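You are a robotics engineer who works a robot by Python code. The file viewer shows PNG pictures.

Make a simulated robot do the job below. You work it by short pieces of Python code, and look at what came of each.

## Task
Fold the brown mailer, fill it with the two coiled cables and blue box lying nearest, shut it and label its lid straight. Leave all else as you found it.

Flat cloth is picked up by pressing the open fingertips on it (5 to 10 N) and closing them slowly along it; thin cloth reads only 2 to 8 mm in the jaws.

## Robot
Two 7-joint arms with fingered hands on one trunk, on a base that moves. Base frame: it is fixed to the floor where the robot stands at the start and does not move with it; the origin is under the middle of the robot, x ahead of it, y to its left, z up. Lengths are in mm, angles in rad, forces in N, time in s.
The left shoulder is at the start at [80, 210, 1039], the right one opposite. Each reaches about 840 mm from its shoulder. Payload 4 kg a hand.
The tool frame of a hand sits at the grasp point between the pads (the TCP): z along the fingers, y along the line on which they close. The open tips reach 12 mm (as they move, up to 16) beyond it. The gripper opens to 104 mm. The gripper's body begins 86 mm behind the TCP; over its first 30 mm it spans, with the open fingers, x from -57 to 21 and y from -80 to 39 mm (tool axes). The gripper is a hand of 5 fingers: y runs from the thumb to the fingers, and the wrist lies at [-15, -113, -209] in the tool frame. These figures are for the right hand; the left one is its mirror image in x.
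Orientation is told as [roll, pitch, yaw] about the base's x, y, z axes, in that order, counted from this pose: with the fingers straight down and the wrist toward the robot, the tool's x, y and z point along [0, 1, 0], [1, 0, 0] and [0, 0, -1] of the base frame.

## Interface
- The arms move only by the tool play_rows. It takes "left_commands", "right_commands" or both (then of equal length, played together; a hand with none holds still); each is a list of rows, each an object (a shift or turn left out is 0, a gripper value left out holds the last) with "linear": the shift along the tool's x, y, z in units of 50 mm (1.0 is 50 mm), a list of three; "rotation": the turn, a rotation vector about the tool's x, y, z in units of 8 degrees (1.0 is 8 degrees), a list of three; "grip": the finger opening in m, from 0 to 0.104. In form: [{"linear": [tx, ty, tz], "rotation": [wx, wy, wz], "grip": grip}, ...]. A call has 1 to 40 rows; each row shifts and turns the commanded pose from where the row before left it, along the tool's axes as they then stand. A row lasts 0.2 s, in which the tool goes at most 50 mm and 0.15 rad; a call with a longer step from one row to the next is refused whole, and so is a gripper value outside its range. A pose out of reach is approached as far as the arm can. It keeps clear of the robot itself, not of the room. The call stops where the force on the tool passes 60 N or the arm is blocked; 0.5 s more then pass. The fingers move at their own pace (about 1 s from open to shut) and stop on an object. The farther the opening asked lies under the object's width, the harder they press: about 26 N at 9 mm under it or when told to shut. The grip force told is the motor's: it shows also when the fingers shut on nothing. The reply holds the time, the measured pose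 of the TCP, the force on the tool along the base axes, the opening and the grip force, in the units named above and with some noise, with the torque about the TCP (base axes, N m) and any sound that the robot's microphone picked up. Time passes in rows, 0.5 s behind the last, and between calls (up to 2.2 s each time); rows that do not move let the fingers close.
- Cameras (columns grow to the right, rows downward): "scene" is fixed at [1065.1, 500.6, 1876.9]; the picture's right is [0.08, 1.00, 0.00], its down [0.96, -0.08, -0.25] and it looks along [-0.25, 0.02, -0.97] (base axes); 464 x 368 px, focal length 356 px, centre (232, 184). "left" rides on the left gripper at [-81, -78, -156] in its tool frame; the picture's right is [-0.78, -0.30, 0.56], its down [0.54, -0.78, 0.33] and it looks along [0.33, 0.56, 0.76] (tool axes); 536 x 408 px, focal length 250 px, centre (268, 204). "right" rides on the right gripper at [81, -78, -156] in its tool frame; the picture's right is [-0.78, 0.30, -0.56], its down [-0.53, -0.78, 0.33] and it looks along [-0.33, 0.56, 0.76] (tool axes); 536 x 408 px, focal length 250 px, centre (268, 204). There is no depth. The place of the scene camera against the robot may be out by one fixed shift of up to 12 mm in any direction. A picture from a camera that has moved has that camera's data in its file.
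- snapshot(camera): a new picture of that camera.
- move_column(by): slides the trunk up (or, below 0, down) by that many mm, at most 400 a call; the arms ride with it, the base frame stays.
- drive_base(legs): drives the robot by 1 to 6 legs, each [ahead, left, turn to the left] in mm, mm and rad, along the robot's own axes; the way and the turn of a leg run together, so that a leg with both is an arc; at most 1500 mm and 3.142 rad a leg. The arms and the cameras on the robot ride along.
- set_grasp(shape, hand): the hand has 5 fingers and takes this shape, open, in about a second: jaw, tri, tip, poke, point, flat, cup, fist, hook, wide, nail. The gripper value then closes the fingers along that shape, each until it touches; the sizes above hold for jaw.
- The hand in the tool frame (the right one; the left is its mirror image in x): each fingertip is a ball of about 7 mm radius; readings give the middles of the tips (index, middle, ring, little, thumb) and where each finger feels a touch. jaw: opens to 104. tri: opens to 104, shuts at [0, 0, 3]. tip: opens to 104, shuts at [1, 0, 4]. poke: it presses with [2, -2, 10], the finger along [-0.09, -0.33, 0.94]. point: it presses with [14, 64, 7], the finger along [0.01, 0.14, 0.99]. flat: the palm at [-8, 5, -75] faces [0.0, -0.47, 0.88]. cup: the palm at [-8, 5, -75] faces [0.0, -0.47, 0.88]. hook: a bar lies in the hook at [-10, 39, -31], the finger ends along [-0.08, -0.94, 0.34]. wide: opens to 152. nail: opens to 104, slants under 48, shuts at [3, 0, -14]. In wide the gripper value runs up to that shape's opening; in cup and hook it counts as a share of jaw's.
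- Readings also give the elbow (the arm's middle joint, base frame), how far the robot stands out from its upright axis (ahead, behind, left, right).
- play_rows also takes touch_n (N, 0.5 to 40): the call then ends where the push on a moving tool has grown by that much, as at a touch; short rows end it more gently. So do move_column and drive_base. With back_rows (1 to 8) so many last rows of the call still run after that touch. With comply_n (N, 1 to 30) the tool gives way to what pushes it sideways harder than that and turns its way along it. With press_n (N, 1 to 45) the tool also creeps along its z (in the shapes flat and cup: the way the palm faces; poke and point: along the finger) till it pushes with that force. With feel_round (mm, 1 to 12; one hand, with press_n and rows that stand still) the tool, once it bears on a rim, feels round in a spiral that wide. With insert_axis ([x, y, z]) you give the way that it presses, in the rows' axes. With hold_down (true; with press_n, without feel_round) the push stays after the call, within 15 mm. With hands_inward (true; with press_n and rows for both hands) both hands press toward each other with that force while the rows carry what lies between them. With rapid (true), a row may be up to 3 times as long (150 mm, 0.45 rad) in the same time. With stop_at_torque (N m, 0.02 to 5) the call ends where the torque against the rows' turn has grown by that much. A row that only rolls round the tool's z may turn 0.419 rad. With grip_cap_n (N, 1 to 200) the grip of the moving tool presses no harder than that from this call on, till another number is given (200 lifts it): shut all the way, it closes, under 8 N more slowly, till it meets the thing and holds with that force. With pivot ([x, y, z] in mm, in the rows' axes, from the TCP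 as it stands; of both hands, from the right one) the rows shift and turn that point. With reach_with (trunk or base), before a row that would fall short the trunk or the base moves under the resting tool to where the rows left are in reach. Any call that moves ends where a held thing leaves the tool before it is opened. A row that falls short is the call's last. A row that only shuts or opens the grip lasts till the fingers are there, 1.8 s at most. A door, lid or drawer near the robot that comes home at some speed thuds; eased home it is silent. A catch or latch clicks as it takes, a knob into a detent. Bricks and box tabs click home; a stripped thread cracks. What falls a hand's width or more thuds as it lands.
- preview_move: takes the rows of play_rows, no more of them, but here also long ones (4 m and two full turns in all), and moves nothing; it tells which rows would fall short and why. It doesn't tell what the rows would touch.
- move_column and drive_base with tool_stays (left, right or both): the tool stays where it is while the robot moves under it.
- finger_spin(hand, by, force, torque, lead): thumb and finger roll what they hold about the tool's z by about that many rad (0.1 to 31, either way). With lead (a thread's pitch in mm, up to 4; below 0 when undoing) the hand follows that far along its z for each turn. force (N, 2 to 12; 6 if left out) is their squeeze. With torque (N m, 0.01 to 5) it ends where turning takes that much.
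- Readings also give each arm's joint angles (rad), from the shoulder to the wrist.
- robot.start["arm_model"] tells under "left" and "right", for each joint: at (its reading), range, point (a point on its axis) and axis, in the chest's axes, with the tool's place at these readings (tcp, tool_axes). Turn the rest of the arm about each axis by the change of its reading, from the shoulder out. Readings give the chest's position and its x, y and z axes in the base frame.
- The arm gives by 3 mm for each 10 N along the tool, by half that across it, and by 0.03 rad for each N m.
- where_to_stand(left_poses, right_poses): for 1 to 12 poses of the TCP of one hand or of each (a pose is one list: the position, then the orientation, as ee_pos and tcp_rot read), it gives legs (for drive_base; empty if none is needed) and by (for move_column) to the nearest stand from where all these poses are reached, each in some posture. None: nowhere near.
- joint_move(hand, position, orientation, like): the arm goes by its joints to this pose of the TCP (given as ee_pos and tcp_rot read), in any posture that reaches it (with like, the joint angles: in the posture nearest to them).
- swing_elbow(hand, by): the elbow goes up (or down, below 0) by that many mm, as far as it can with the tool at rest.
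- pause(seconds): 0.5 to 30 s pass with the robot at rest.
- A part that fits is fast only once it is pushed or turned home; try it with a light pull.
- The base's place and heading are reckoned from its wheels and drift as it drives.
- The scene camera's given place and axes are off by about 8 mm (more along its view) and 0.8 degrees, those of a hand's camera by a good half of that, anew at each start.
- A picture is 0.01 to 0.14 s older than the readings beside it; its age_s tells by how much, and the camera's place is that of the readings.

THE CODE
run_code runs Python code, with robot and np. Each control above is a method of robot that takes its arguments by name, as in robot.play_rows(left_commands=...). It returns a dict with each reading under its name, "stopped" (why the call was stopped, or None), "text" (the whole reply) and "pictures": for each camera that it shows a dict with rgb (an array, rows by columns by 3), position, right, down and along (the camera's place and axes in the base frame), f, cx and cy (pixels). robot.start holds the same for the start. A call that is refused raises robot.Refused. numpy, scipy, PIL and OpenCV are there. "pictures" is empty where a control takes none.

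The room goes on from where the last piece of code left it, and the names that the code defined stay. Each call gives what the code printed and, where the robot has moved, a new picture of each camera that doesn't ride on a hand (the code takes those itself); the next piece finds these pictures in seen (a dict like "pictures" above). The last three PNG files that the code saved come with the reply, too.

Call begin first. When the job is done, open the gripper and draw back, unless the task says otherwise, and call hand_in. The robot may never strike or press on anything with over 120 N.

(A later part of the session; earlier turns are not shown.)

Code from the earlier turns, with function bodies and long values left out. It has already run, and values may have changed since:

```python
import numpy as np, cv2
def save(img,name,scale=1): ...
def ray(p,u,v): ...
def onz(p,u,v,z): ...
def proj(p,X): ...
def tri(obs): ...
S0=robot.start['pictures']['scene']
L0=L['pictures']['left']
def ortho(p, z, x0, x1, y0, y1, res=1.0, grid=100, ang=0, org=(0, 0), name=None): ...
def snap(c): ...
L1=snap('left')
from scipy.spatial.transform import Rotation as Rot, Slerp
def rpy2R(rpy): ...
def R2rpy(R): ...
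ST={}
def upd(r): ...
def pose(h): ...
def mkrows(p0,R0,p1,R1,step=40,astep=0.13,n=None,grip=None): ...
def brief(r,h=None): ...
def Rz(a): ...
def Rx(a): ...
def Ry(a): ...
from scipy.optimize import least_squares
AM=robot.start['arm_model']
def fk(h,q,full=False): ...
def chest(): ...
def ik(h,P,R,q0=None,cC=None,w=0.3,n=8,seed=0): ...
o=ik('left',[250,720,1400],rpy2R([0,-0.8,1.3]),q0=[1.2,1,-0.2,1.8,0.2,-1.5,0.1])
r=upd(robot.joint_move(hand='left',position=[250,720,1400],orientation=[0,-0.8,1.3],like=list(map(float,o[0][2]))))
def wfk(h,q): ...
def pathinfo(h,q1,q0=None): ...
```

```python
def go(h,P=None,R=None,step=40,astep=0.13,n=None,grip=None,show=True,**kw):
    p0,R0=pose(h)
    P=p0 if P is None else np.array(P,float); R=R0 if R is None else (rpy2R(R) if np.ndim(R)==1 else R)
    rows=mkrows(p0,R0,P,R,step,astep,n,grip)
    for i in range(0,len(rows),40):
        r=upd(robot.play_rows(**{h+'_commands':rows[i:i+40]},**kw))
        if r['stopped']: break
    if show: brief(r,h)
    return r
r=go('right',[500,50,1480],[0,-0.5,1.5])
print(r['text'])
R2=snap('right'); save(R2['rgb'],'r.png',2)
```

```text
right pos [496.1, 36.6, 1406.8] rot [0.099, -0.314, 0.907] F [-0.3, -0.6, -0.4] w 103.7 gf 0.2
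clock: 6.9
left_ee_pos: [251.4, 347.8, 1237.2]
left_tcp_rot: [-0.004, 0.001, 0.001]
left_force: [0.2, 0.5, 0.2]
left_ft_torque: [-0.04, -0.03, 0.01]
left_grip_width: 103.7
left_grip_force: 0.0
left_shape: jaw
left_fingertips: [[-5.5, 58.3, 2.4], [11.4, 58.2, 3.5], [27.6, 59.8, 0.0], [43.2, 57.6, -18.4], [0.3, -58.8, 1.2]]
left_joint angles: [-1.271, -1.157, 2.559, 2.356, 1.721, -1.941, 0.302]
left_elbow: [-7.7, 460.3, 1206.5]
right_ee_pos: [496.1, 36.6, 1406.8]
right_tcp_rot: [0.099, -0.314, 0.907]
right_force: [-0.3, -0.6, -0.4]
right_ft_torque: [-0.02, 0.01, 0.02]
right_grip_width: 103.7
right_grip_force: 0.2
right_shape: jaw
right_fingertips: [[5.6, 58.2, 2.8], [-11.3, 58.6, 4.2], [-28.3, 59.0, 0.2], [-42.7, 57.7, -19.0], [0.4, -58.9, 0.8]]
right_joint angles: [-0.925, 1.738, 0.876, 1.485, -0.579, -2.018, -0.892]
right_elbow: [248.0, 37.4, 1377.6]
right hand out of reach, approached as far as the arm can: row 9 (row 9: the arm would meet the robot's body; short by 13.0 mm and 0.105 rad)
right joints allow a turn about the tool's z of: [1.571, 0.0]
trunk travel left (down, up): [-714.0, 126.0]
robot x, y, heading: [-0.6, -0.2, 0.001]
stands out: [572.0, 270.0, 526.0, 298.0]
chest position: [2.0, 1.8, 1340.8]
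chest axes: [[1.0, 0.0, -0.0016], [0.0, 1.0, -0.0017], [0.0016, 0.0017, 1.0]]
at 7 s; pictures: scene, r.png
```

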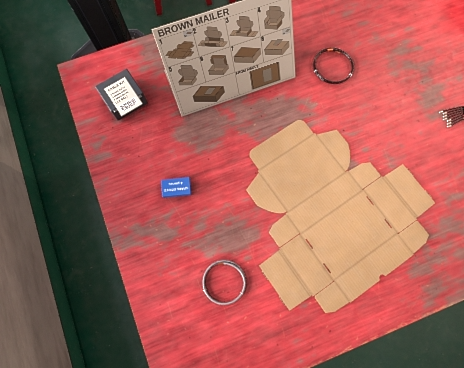

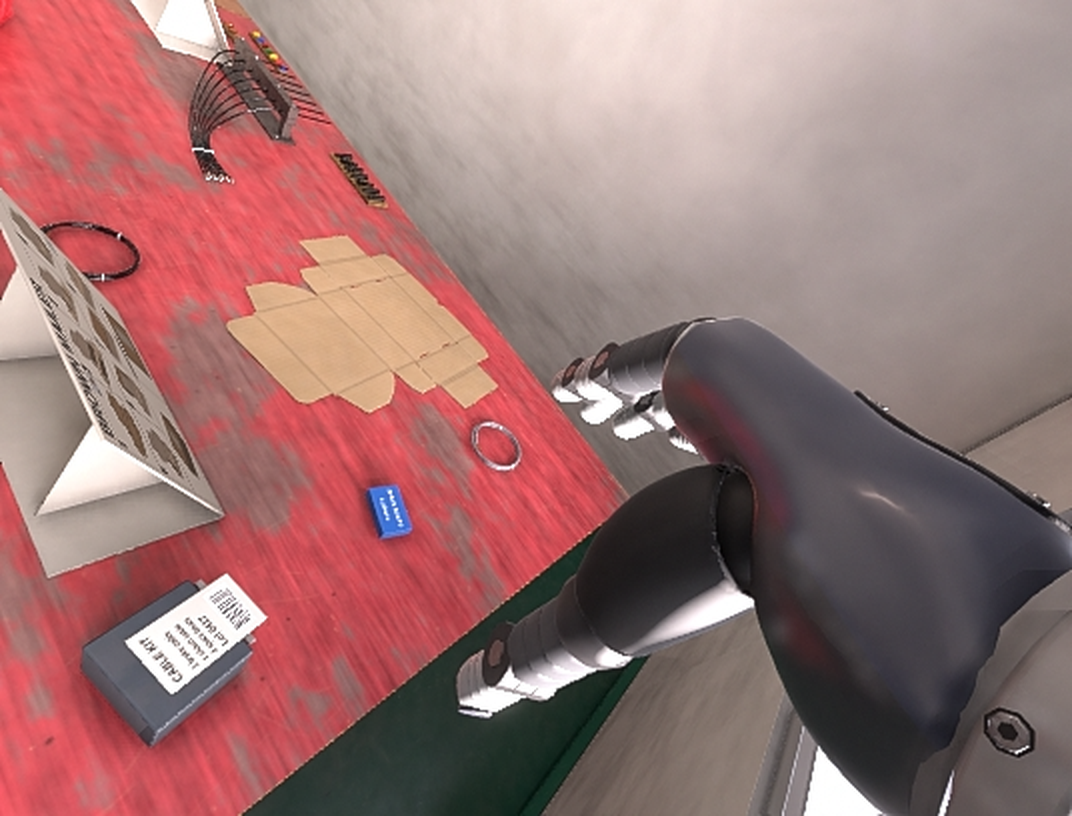

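```python
print(onz(S0,627/3,14/3,0),onz(S0,697/3,7/3,0),onz(S0,627/3,14/3,400))
CAM={'left':dict(p=np.array([-81,-78,-156.]),right=np.array([-0.78,-0.30,0.56]),down=np.array([0.54,-0.78,0.33]),along=np.array([0.33,0.56,0.76])),
     'right':dict(p=np.array([81,-78,-156.]),right=np.array([-0.78,0.30,-0.56]),down=np.array([-0.53,-0.78,0.33]),along=np.array([-0.33,0.56,0.76]))}
for P,rpy in [([480,-100,1450],[0,-0.6,1.6]),([450,0,1500],[0,-0.7,2.0]),([450,0,1600],[0,-0.5,2.2])]:
    print(P,rpy,np.round(rpy2R(rpy)@CAM['right']['along'],2))
    for o in ik('right',P,rpy2R(rpy))[:4]: print(o,pathinfo('right',o[2])[:2])
```

```text
[-590.3698477   496.06811841    0.        ] [-5.95385930e+02  6.43332896e+02  2.27373675e-13] [-237.56046037  497.03394112  400.        ]
[480, -100, 1450] [0, -0.6, 1.6] [ 0.3   0.9  -0.31]
(np.float64(0.0), np.float64(0.46), array([ 0.67,  1.65, -0.78,  1.13, -0.78,  1.55,  2.38]), array([ 306., -408., 1351.])) (434, 0)
(np.float64(0.0), np.float64(0.41), array([ 0.76,  1.75, -0.97,  1.13, -0.57,  1.47,  2.27]), array([ 285., -426., 1384.])) (444, 0)
(np.float64(0.0), np.float64(0.41), array([ 0.62,  1.61, -0.68,  1.13, -0.89,  1.6 ,  2.42]), array([ 317., -395., 1336.])) (430, 0)
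(np.float64(0.0), np.float64(0.35), array([ 0.56,  1.57, -0.57,  1.13,  2.15, -1.66, -0.68]), array([ 328., -379., 1322.])) (127, 0)
[450, 0, 1500] [0, -0.7, 2.0] [-0.08  0.97 -0.22]
(np.float64(0.0), np.float64(0.34), array([ 0.33,  1.82, -0.92,  0.81, -0.49,  1.67,  2.2 ]), array([ 353., -320., 1404.])) (401, 0)
(np.float64(0.0), np.float64(0.34), array([ 0.33,  1.82, -0.92,  0.81, -0.49,  1.67,  2.2 ]), array([ 353., -320., 1404.])) (401, 0)
(np.float64(0.0), np.float64(0.31), array([ 0.3 ,  1.79, -0.82,  0.81, -0.59,  1.69,  2.24]), array([ 359., -312., 1392.])) (398, 0)
(np.float64(0.0), np.float64(0.01), array([ 0.42,  2.15, -1.71,  0.81, -2.84, -1.64, -1.28]), array([ 300., -331., 1508.])) (387, 0)
[450, 0, 1600] [0, -0.5, 2.2] [-0.24  0.89 -0.4 ]
(np.float64(42.6), np.float64(0.0), array([ 0.07,  2.16, -1.1 ,  0.3 , -0.39,  2.01,  2.15]), array([ 332., -246., 1501.])) (365, 0)
(np.float64(42.6), np.float64(0.0), array([ 0.07,  2.16, -1.1 ,  0.3 , -0.39,  2.01,  2.15]), array([ 332., -246., 1501.])) (365, 0)
(np.float64(372.9), np.float64(0.0), array([ 1.87, -1.15, -2.21,  2.03,  0.79, -2.01, -0.76]), array([ 144.,   52., 1208.])) (560, 489)
(np.float64(42.6), np.float64(0.0), array([ 0.07,  2.16, -1.1 ,  0.3 , -0.39,  2.01,  2.15]), array([ 332., -246., 1501.])) (365, 0)
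at 7 s; pictures: none, as the robot has not moved
```

```python
def jm(h,P,R,q0=None,show=True):
    R=rpy2R(R) if np.ndim(R)==1 else R
    o=ik(h,P,R,q0=ST[h+'_joint angles'] if q0 is None else q0)[0]
    if show: print(o,pathinfo(h,o[2])[:2])
    r=upd(robot.joint_move(hand=h,position=list(map(float,P)),orientation=list(map(float,R2rpy(R))),like=list(map(float,o[2]))))
    if show: brief(r,h); print(r[h+'_joint angles'],r[h+'_elbow'])
    return r
jm('right',[500,-60,1400],[0,-0.7,1.2],q0=[0.5,1.2,-0.3,1.5,1.5,-1.3,-0.5])
R2=snap('right'); save(R2['rgb'],'r.png',2)
```

```text
(np.float64(0.0), np.float64(0.77), array([ 0.65,  1.3 , -0.63,  1.61,  1.77, -1.24, -0.36]), array([ 301., -391., 1245.])) (167, 0)
Traceback (most recent call last):
  File "code11", line 9, in <module>
    jm('right',[500,-60,1400],[0,-0.7,1.2],q0=[0.5,1.2,-0.3,1.5,1.5,-1.3,-0.5])
    ~~^^^^^^^^^^^^^^^^^^^^^^^^^^^^^^^^^^^^^^^^^^^^^^^^^^^^^^^^^^^^^^^^^^^^^^^^^
  File "code11", line 6, in jm
    r=upd(robot.joint_move(hand=h,position=list(map(float,P)),orientation=list(map(float,R2rpy(R))),like=list(map(float,o[2]))))
          ~~~~~~~~~~~~~~~~^^^^^^^^^^^^^^^^^^^^^^^^^^^^^^^^^^^^^^^^^^^^^^^^^^^^^^^^^^^^^^^^^^^^^^^^^^^^^^^^^^^^^^^^^^^^^^^^^^^^^
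Refused: it found no way there; nothing moved
at 7 s; pictures: scene
```

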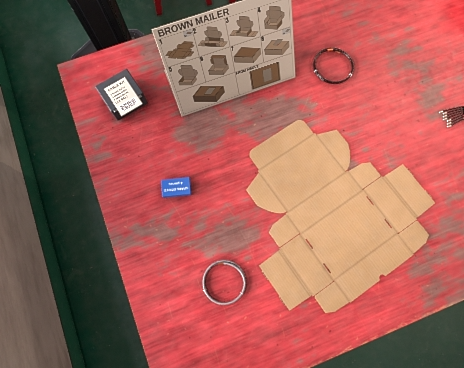

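```python
r=go('right',[560,-120,1350],[0,-0.6,0.0])
print(r['right_joint angles'],r['right_elbow']); print([l for l in r['text'].split('\n') if 'reach' in l])
```

```text
right pos [561.1, -119.2, 1350.2] rot [0.006, -0.602, 0.0] F [0.3, 0.5, 0.7] w 103.7 gf 0.1
[-1.051, 1.37, 0.895, 1.958, -0.787, -1.297, -0.642] [211.8, 52.3, 1264.0]
[]
at 9 s; pictures: scene
```

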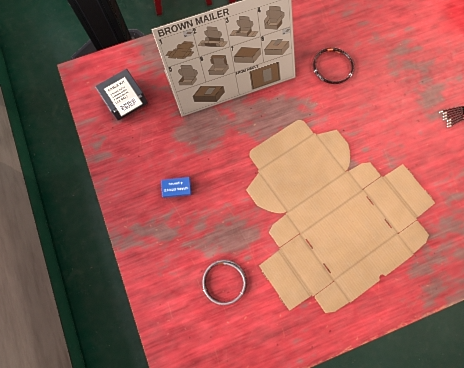

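```python
for q in ([0.0,0.85,0,2.0,0,-1.5,0],[0.6,0.9,-0.5,2.0,0.7,-1.5,0.2]):
    p,R=wfk('right',q); print(np.round(p),np.round(R2rpy(R),2),pathinfo('right',q)[:2])
q=[0.6,0.9,-0.5,2.0,0.7,-1.4,0.0]
p,R=wfk('right',q)
def jq(h,q):
    p,R=wfk(h,q); print('target',np.round(p),np.round(R2rpy(R),2),pathinfo(h,q)[:2])
    r=upd(robot.joint_move(hand=h,position=list(map(float,p)),orientation=list(map(float,R2rpy(R))),like=list(map(float,q))))
    brief(r,h); print(r[h+'_joint angles'],r[h+'_elbow']); return r
jq('right',q)
```

```text
[ 581. -195. 1333.] [ 0.  -0.7 -0. ] (77, 0)
[ 543. -172. 1286.] [ 0.09 -0.52  0.27] (147, 0)
target [ 554. -172. 1304.] [-0.13 -0.62  0.47] (157, 0)
right pos [553.7, -173.6, 1304.5] rot [-0.132, -0.617, 0.471] F [0.6, 0.0, -1.7] w 103.7 gf 0.0
[1.171, 1.614, -1.311, 2.009, 0.946, -0.716, 0.686] [180.8, -492.3, 1347.2]
at 15 s; pictures: scene
```

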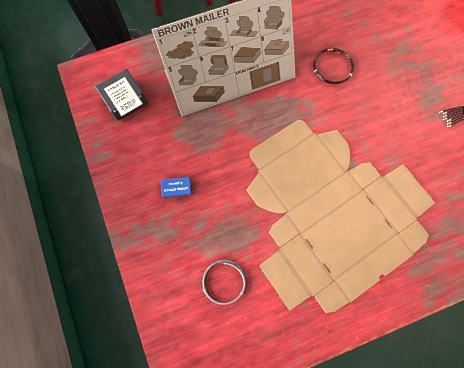

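```python
r=upd(robot.swing_elbow(hand='right',by=-140)); print(r['right_joint angles'],r['right_elbow'],r['stands out'])
r=go('right',[480,-20,1420],[0,-0.7,1.4]); print(r['right_joint angles'],r['right_elbow'],r['stands out']);print([l for l in r['text'].split('\n') if 'reach' in l])
R2=snap('right'); save(R2['rgb'],'r.png',2)
```

```text
[0.969, 1.187, -0.963, 2.009, 0.876, -1.098, 0.319] [223.7, -446.4, 1214.7] [619.0, 270.0, 525.0, 522.0]
right pos [481.0, -21.0, 1418.0] rot [0.006, -0.697, 1.392] F [-0.5, -0.4, -0.7] w 103.7 gf 0.0
[0.559, 1.393, -0.654, 1.503, 1.939, -1.265, -0.452] [322.4, -375.2, 1273.4] [537.0, 270.0, 524.0, 449.0]
[]
at 19 s; pictures: scene, r.png
```

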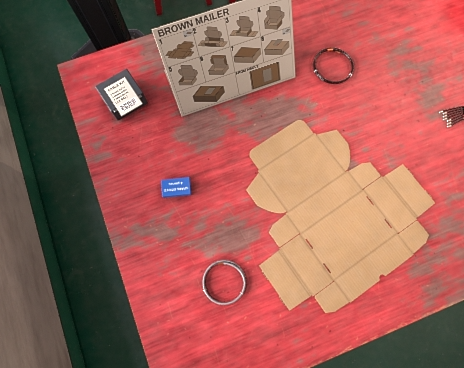

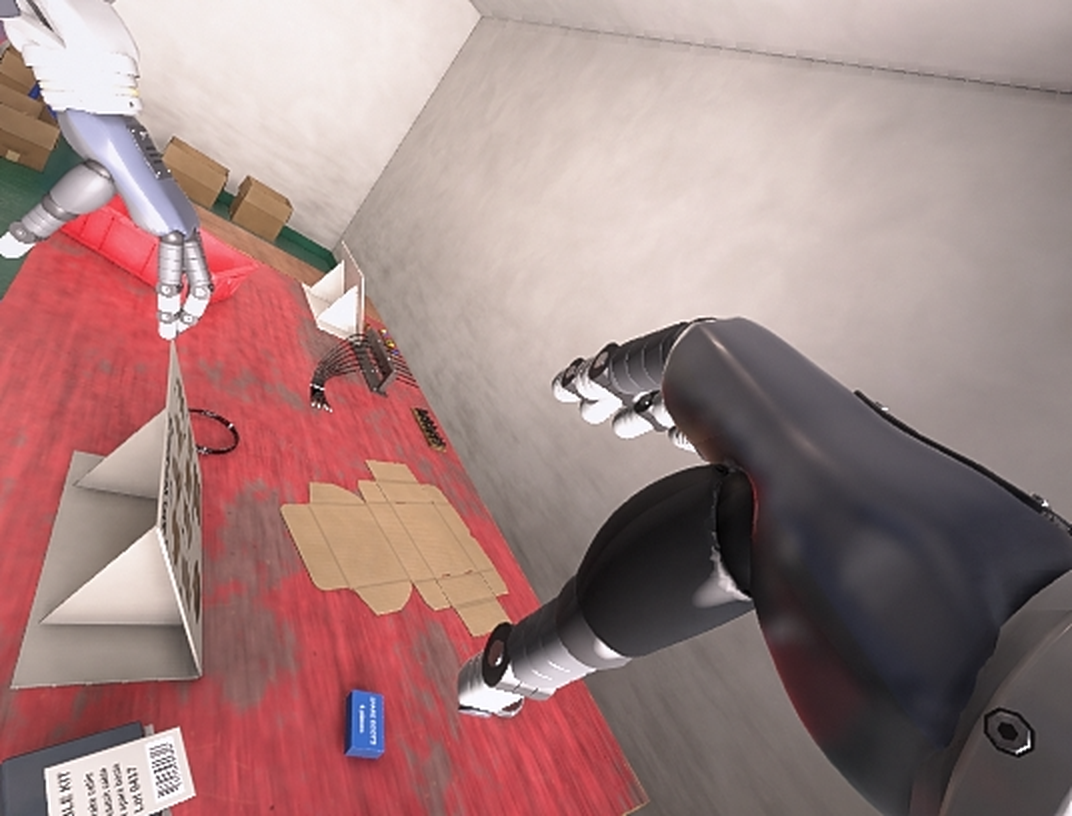

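```python
r=upd(robot.drive_base(legs=[[0,0,0.7]])); print(r['stopped'],r['robot x, y, heading'],r['stands out'])
R3=snap('right'); save(R3['rgb'],'r.png',2)
L3=snap('left'); save(L3['rgb'],'l.png',2)
```

```text
None [-0.2, 0.2, 0.709] [537.0, 270.0, 523.0, 450.0]
at 21 s; pictures: scene, r.png, l.png
```

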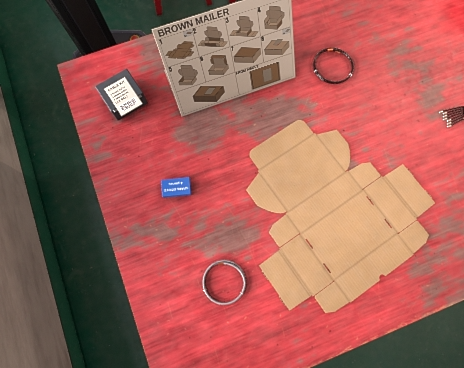

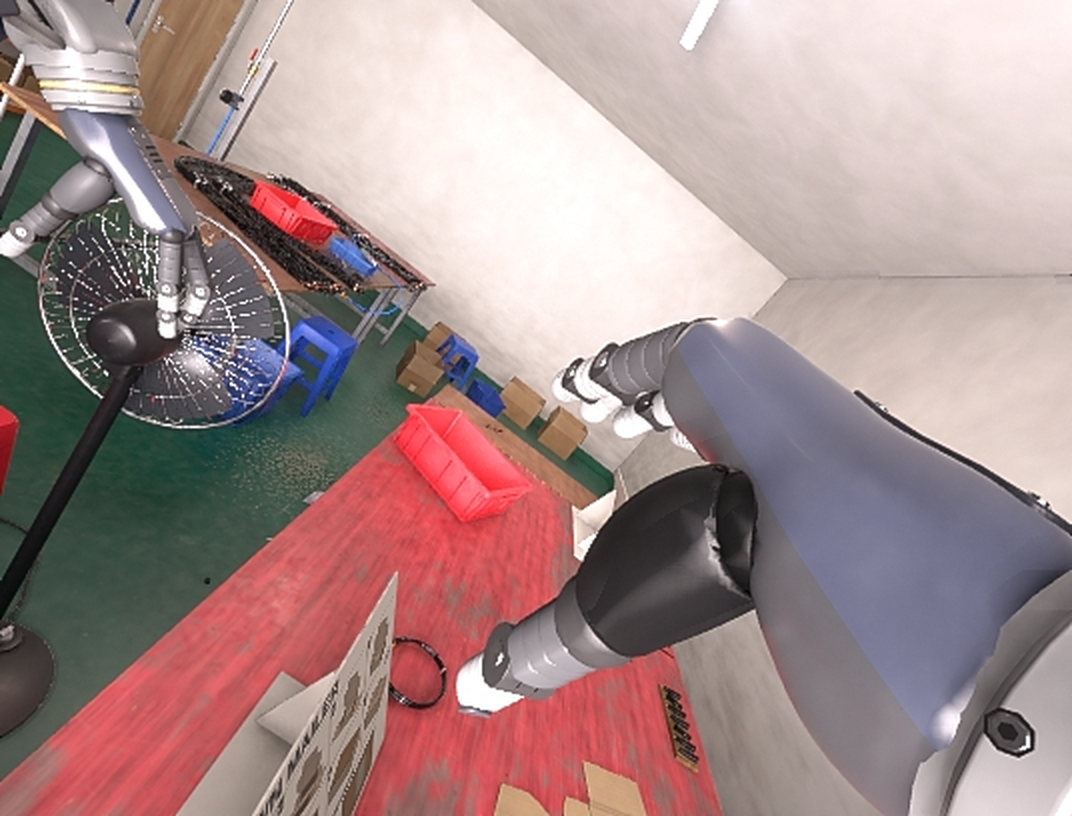

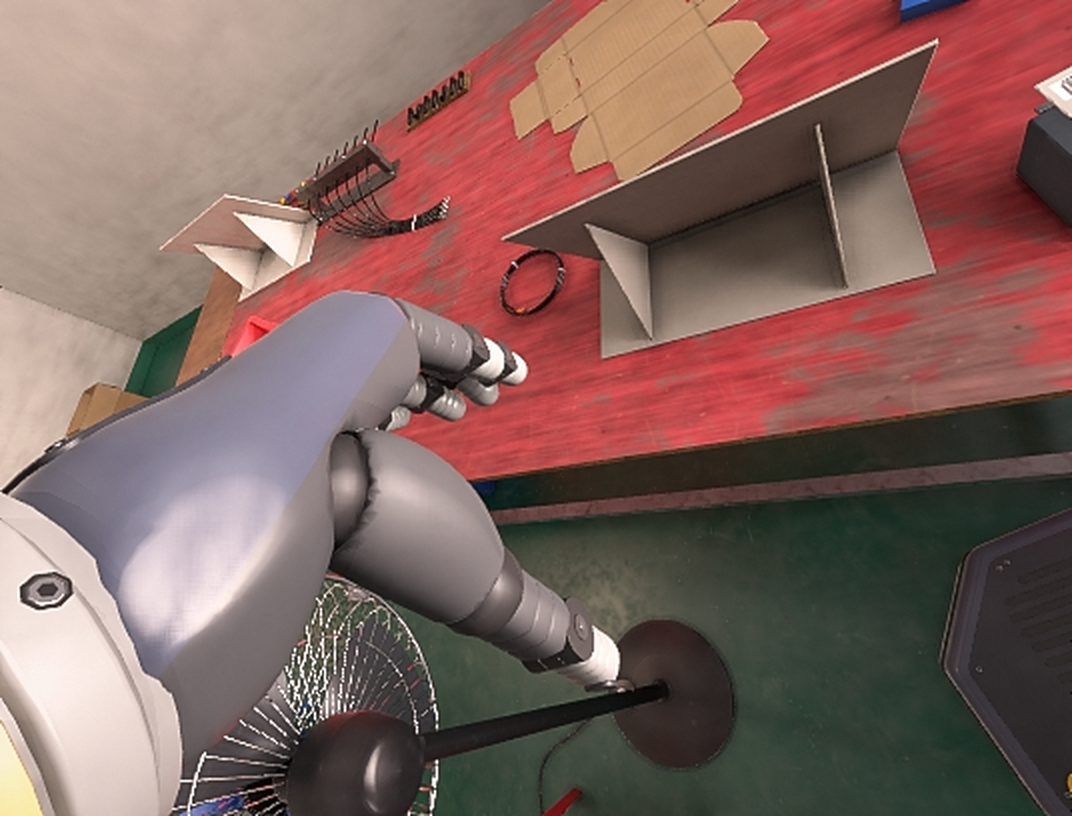

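```python
TH=0.287
def T(X): X=np.array(X,float); return np.round(Rz(-TH)@X)
print('fan base',T(onz(L3,672/2,692/2,30)),T(onz(L3,735/2,700/2,10)))
print('fan motor',[ (T(x) if i==0 else x) for i,x in enumerate(tri([(L3,350/2,780/2),(R3,130/2,332/2)]))])
print('table corners',T(onz(R3,440/2,388/2,765)),T(onz(R3,600/2,497/2,765)),T(onz(R3,410/2,420/2,765)))
print('room corner',T(onz(R3,612/2,492/2,0)),T(onz(R2,330/2,268/2,0)))
ortho(R3,0,-3500,2500,-1000,7000,7,500,ang=TH,name='m1.png')
ortho(R3,765,-3000,2000,-500,4500,5,500,ang=TH,name='m2.png')
ortho(L3,0,-1500,1500,-1000,2000,3,250,ang=TH,name='m3.png')
```

```text
fan base [-126.  808.   30.] [-128.  664.   10.]
fan motor [array([-123.,  803.,  980.]), [4.97339431463074, 4.973394314631001]]
table corners [ 226. 2221.  765.] [1189. 2392.  765.] [ 250. 1714.  765.]
room corner [2223. 5356.    0.] [2275. 5395.    0.]
at 21 s; pictures: m1.png, m2.png, m3.png
```

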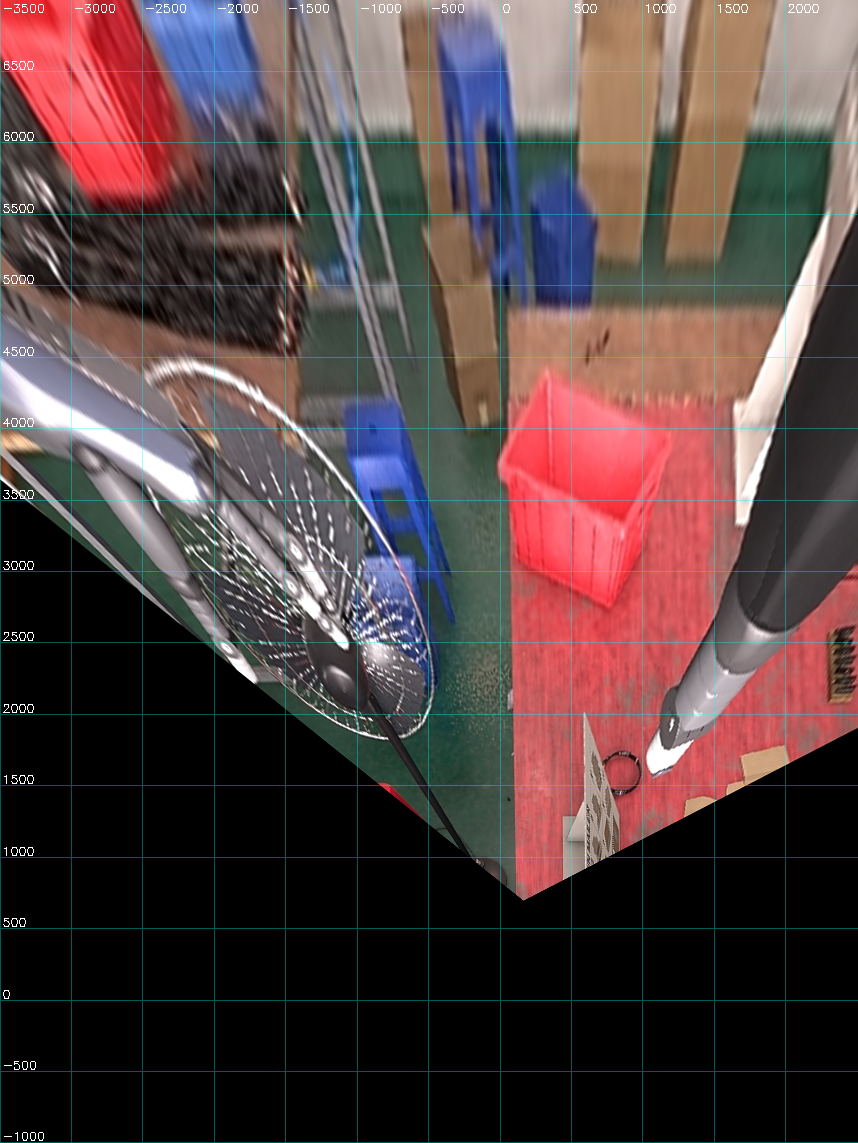

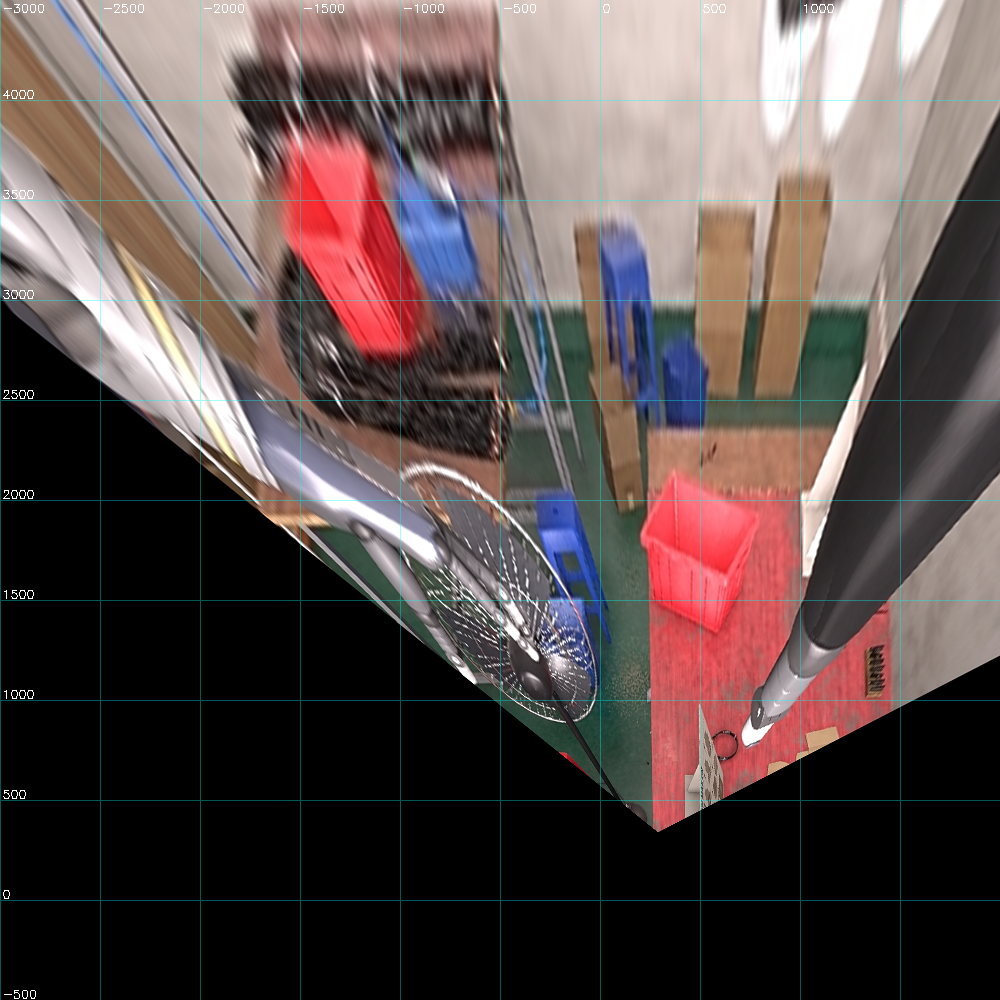

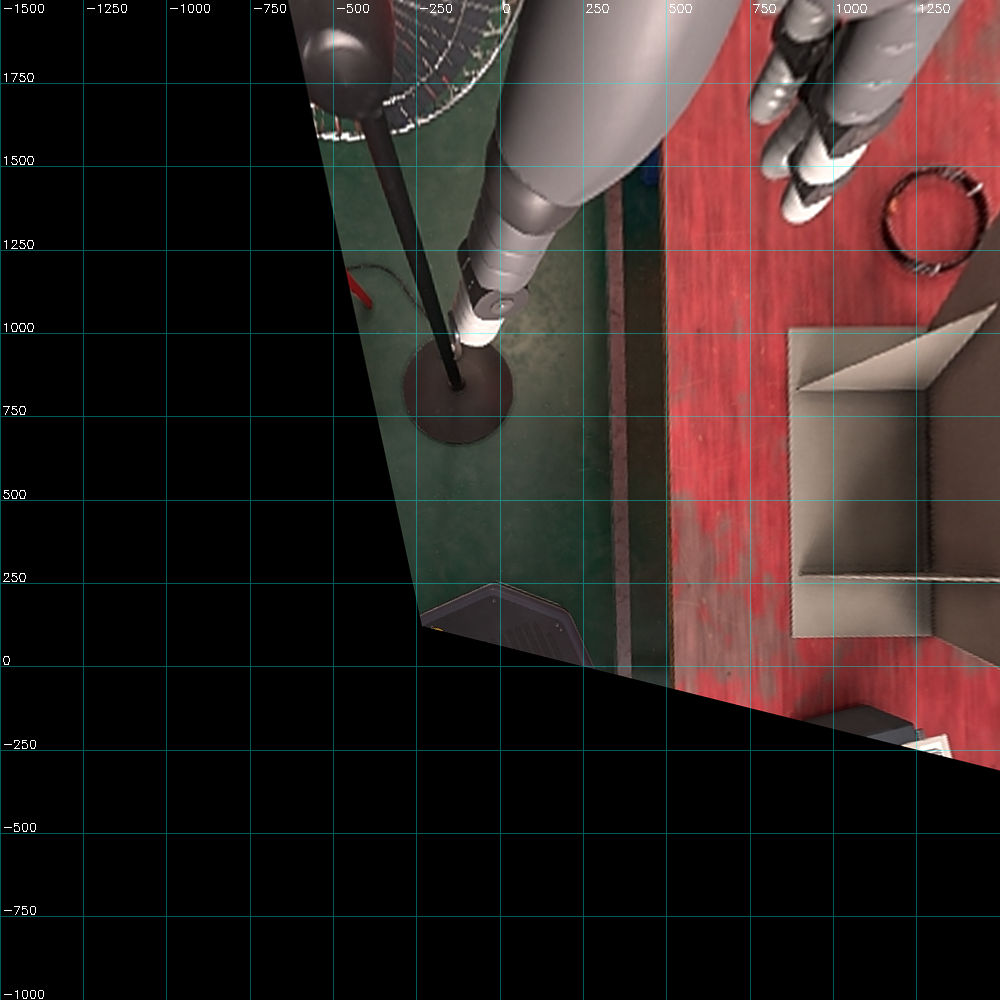

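```python
r=upd(robot.drive_base(legs=[[0,0,0.8]])); print(r['stopped'],r['robot x, y, heading'],r['stands out'])
R4=snap('right'); save(R4['rgb'],'r.png',2)
L4=snap('left'); save(L4['rgb'],'l.png',2)
r=upd(robot.drive_base(legs=[[0,0,0.8]])); print(r['stopped'],r['robot x, y, heading'],r['stands out'])
R5=snap('right'); save(R5['rgb'],'r2.png',2)
L5=snap('left')
```

```text
None [-1.8, -0.1, 1.528] [536.0, 270.0, 524.0, 449.0]
None [-3.4, -0.8, 2.346] [537.0, 270.0, 524.0, 450.0]
at 26 s; pictures: scene, r.png, l.png, r2.png
```

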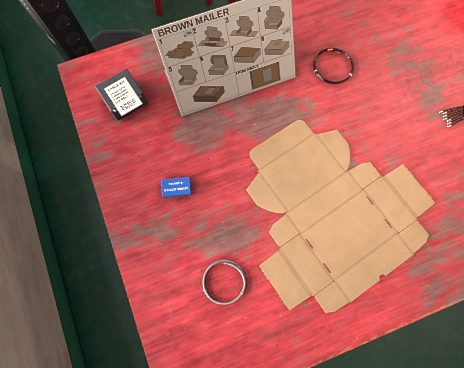

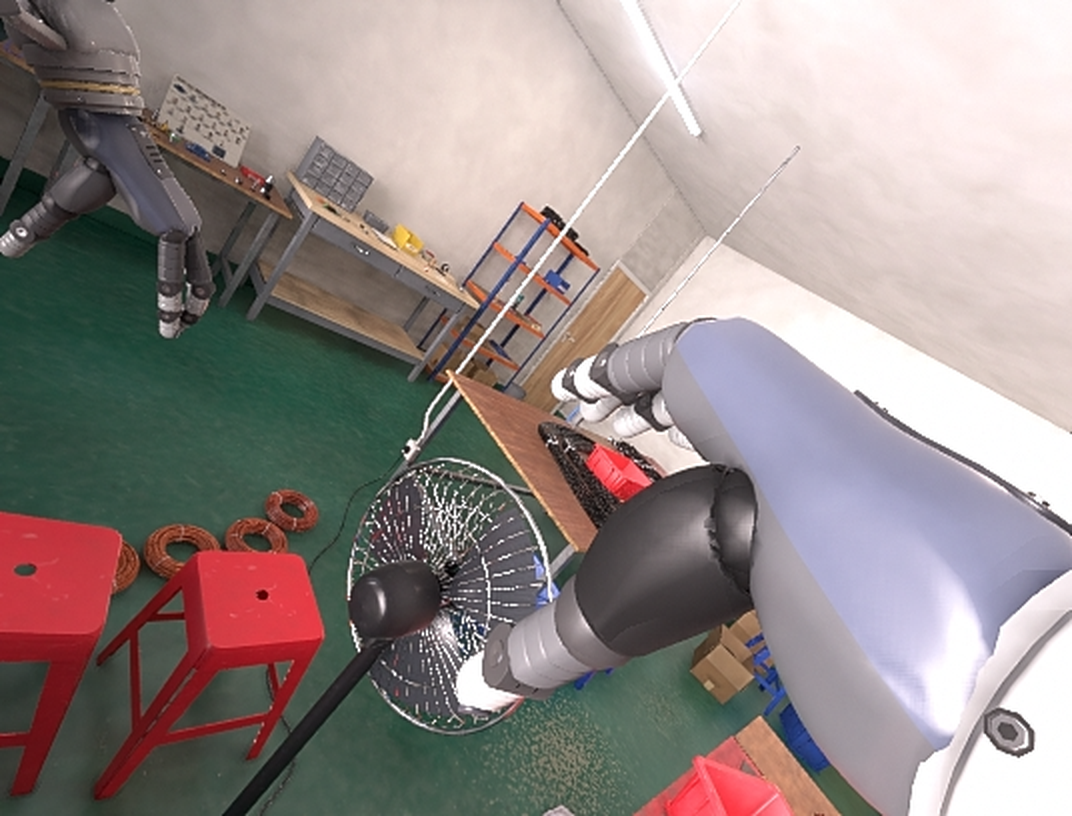

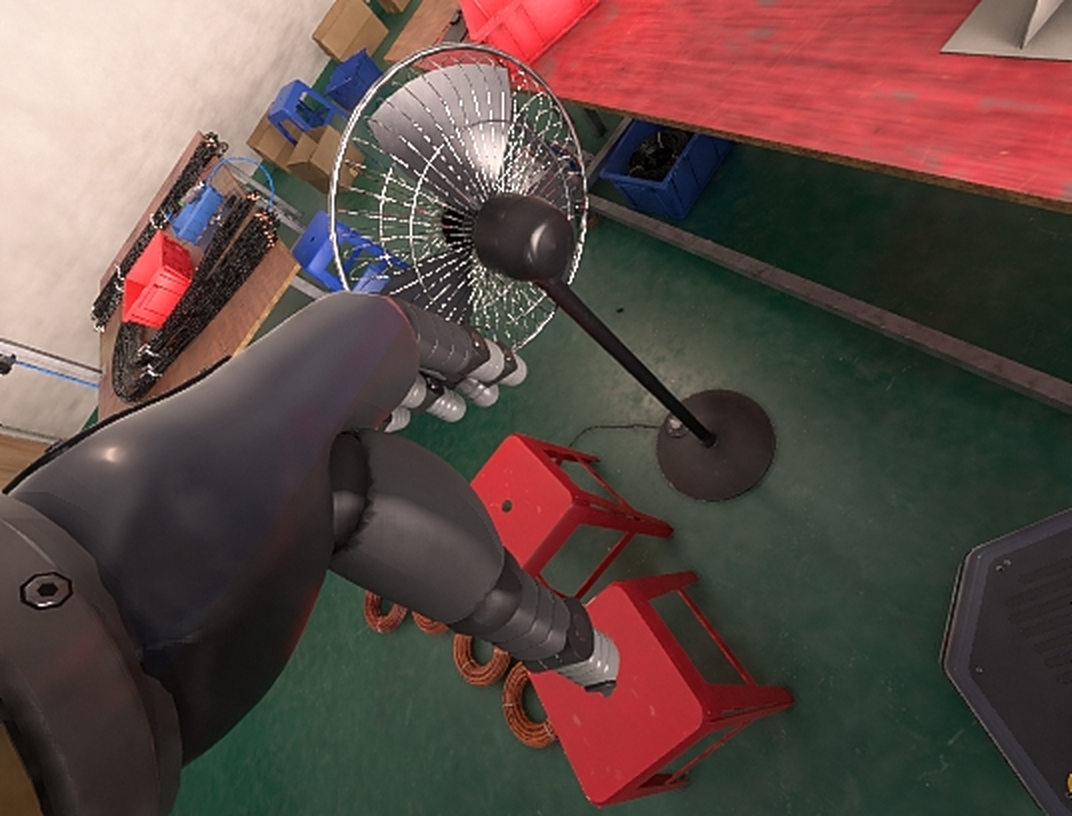

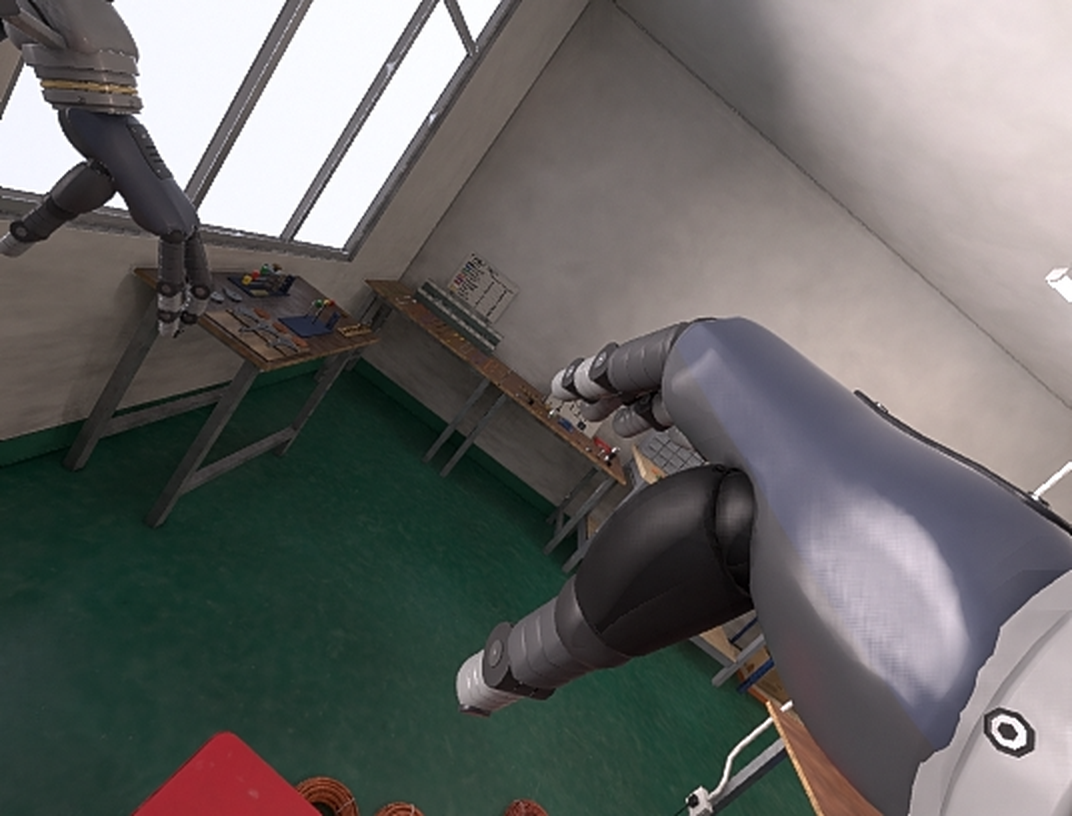

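```python
ortho(L4,0,-2500,1000,-1000,3000,4,250,ang=TH,name='m1.png')
ortho(R4,0,-4500,1000,-1000,4500,5,500,ang=TH,name='m2.png')
ortho(L5,0,-2500,1000,-1000,3000,4,250,ang=TH,name='m3.png')
```

```text
at 26 s; pictures: m1.png, m2.png, m3.png
```

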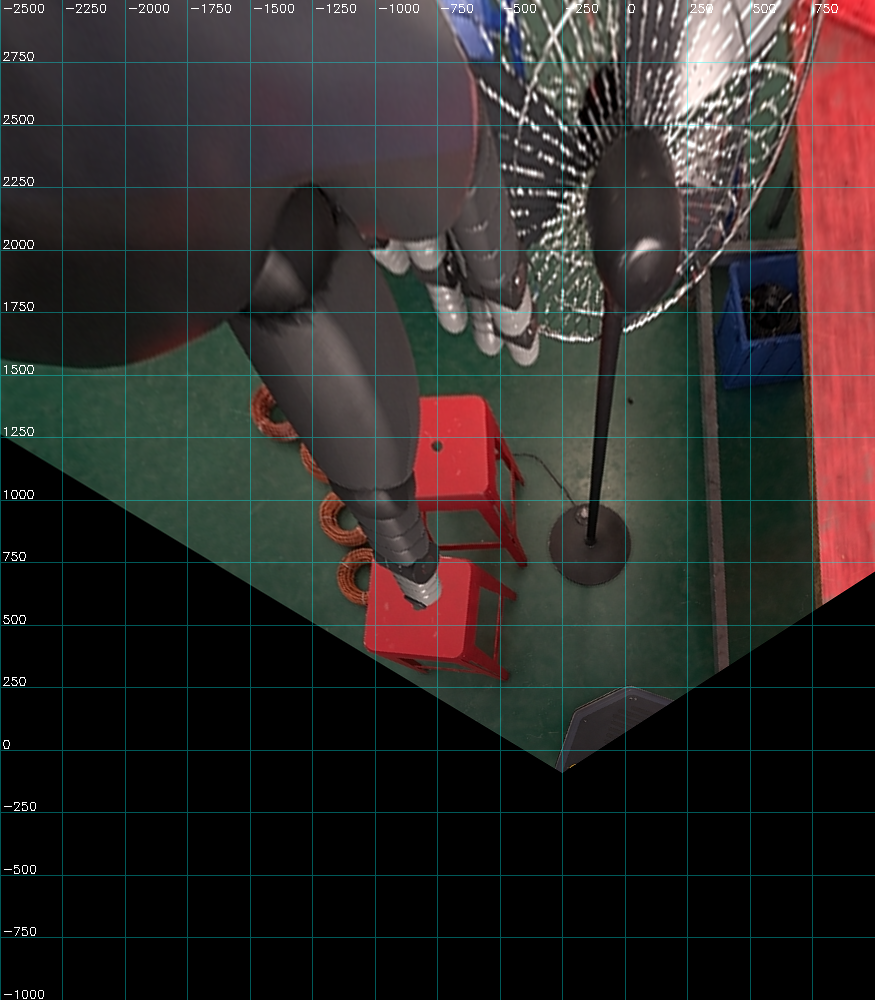

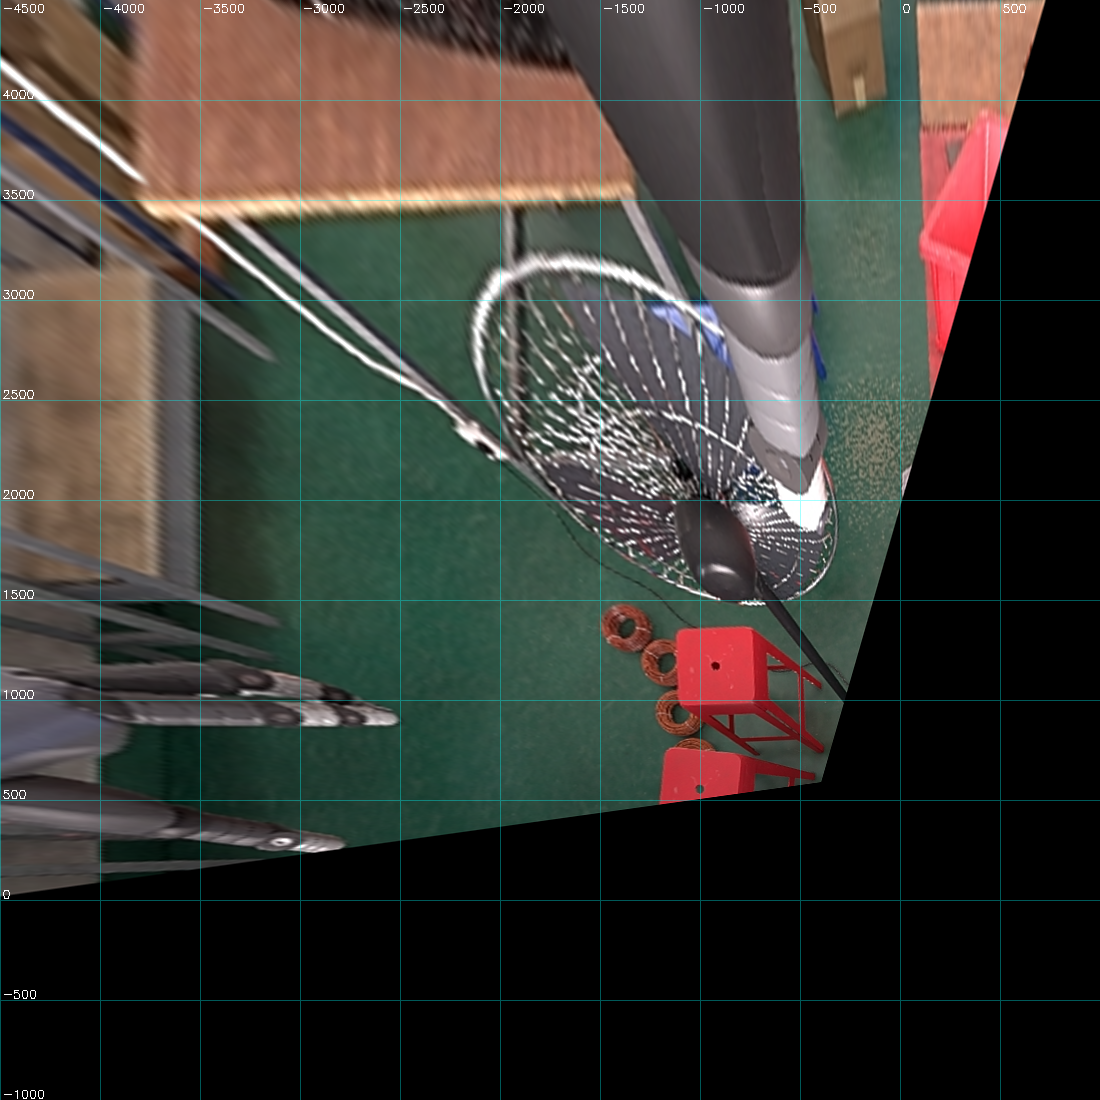

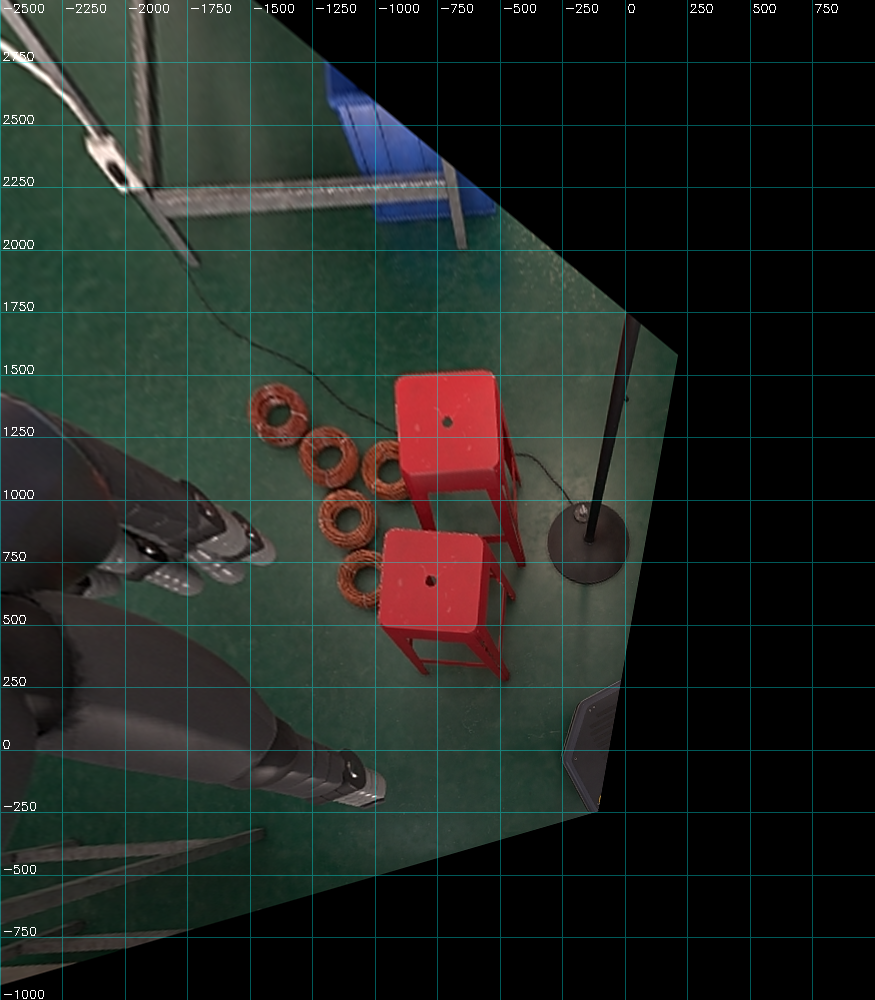

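```python
print(tri([(L0,997/2,520/2),(L1,972/2,548/2)]),tri([(L0,952/2,680/2),(L1,940/2,665/2)]))
save(L1['rgb'][230:408,440:536],'a.png',5); save(L0['rgb'][230:408,440:536],'b.png',5)
save(L5['rgb'],'l.png',2)
```

```text
(array([244.76240949,  92.58637087, 208.2785518 ]), [3.1413449180489157, 3.141344918048862]) (array([ 87.43929281, 245.9230398 , -10.1722905 ]), [3.166924171168684, 3.166924171168695])
at 26 s; pictures: a.png, b.png, l.png
```

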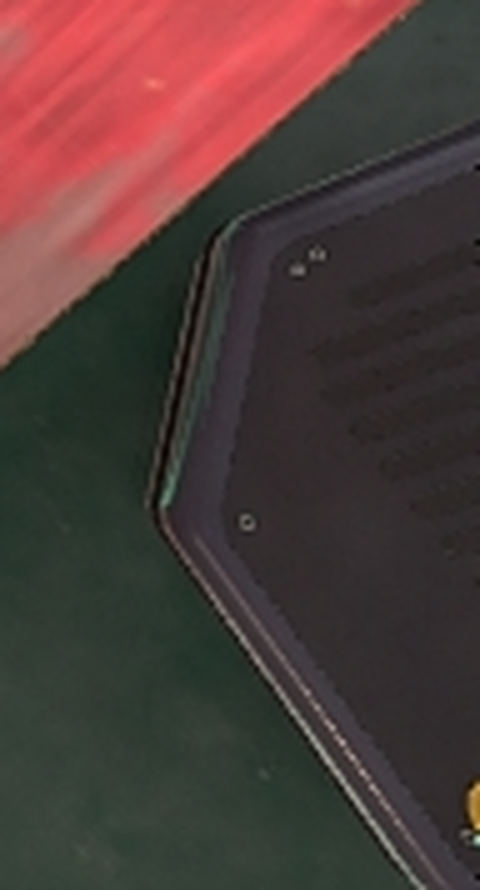

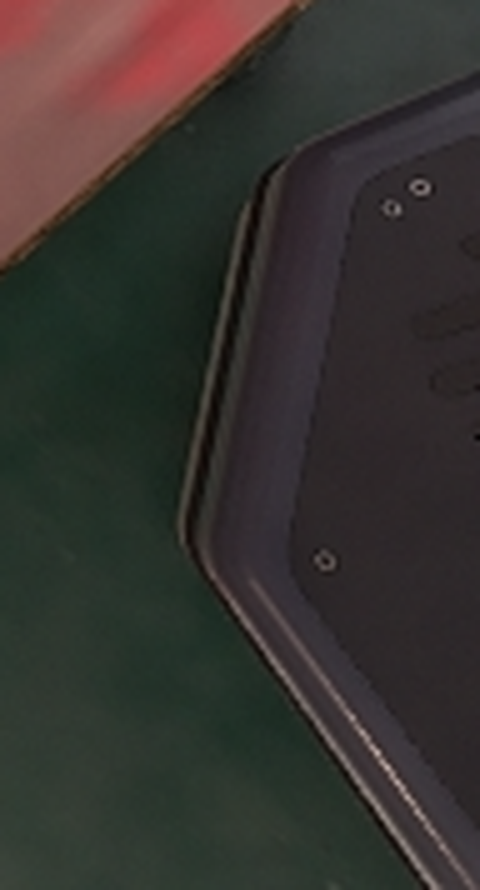

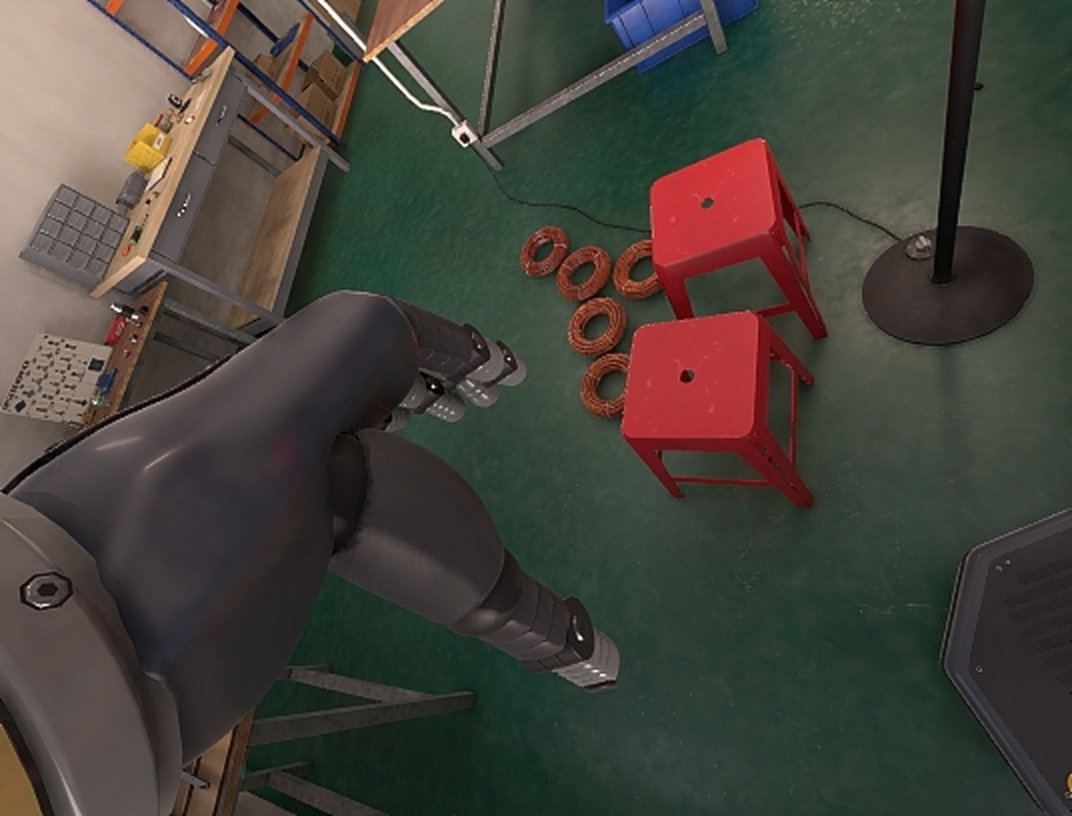

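```python
for q in ([0.5,0.1,0,1.9,0.5,-1.0,0],[0.3,0.15,0.3,1.8,0.5,-1.2,0],[0.0,0.0,0.6,1.9,0.8,-1.4,0]):
    p,R=wfk('left',q); print(q,np.round(p),T(p),pathinfo('left',q)[:2])
try:
    jq('left',[0.3,0.15,0.3,1.8,0.5,-1.2,0])
except robot.Refused as e: print(e)
```

```text
[0.5, 0.1, 0, 1.9, 0.5, -1.0, 0] [-592.  150. 1057.] [-526.  311. 1057.] (163, 64)
[0.3, 0.15, 0.3, 1.8, 0.5, -1.2, 0] [-586.  128. 1011.] [-526.  289. 1011.] (147, 37)
[0.0, 0.0, 0.6, 1.9, 0.8, -1.4, 0] [-477.  148. 1012.] [-416.  278. 1012.] (113, 12)
target [-586.  128. 1011.] [-0.51 -0.13  2.82] (147, 37)
left pos [-586.4, 129.0, 1010.2] rot [-0.512, -0.137, 2.822] F [0.0, 0.0, -0.5] w 103.7 gf 0.0
[0.276, 0.145, 0.319, 1.806, 0.497, -1.194, 0.002] [-225.1, -71.6, 1041.4]
at 30 s; pictures: scene
```

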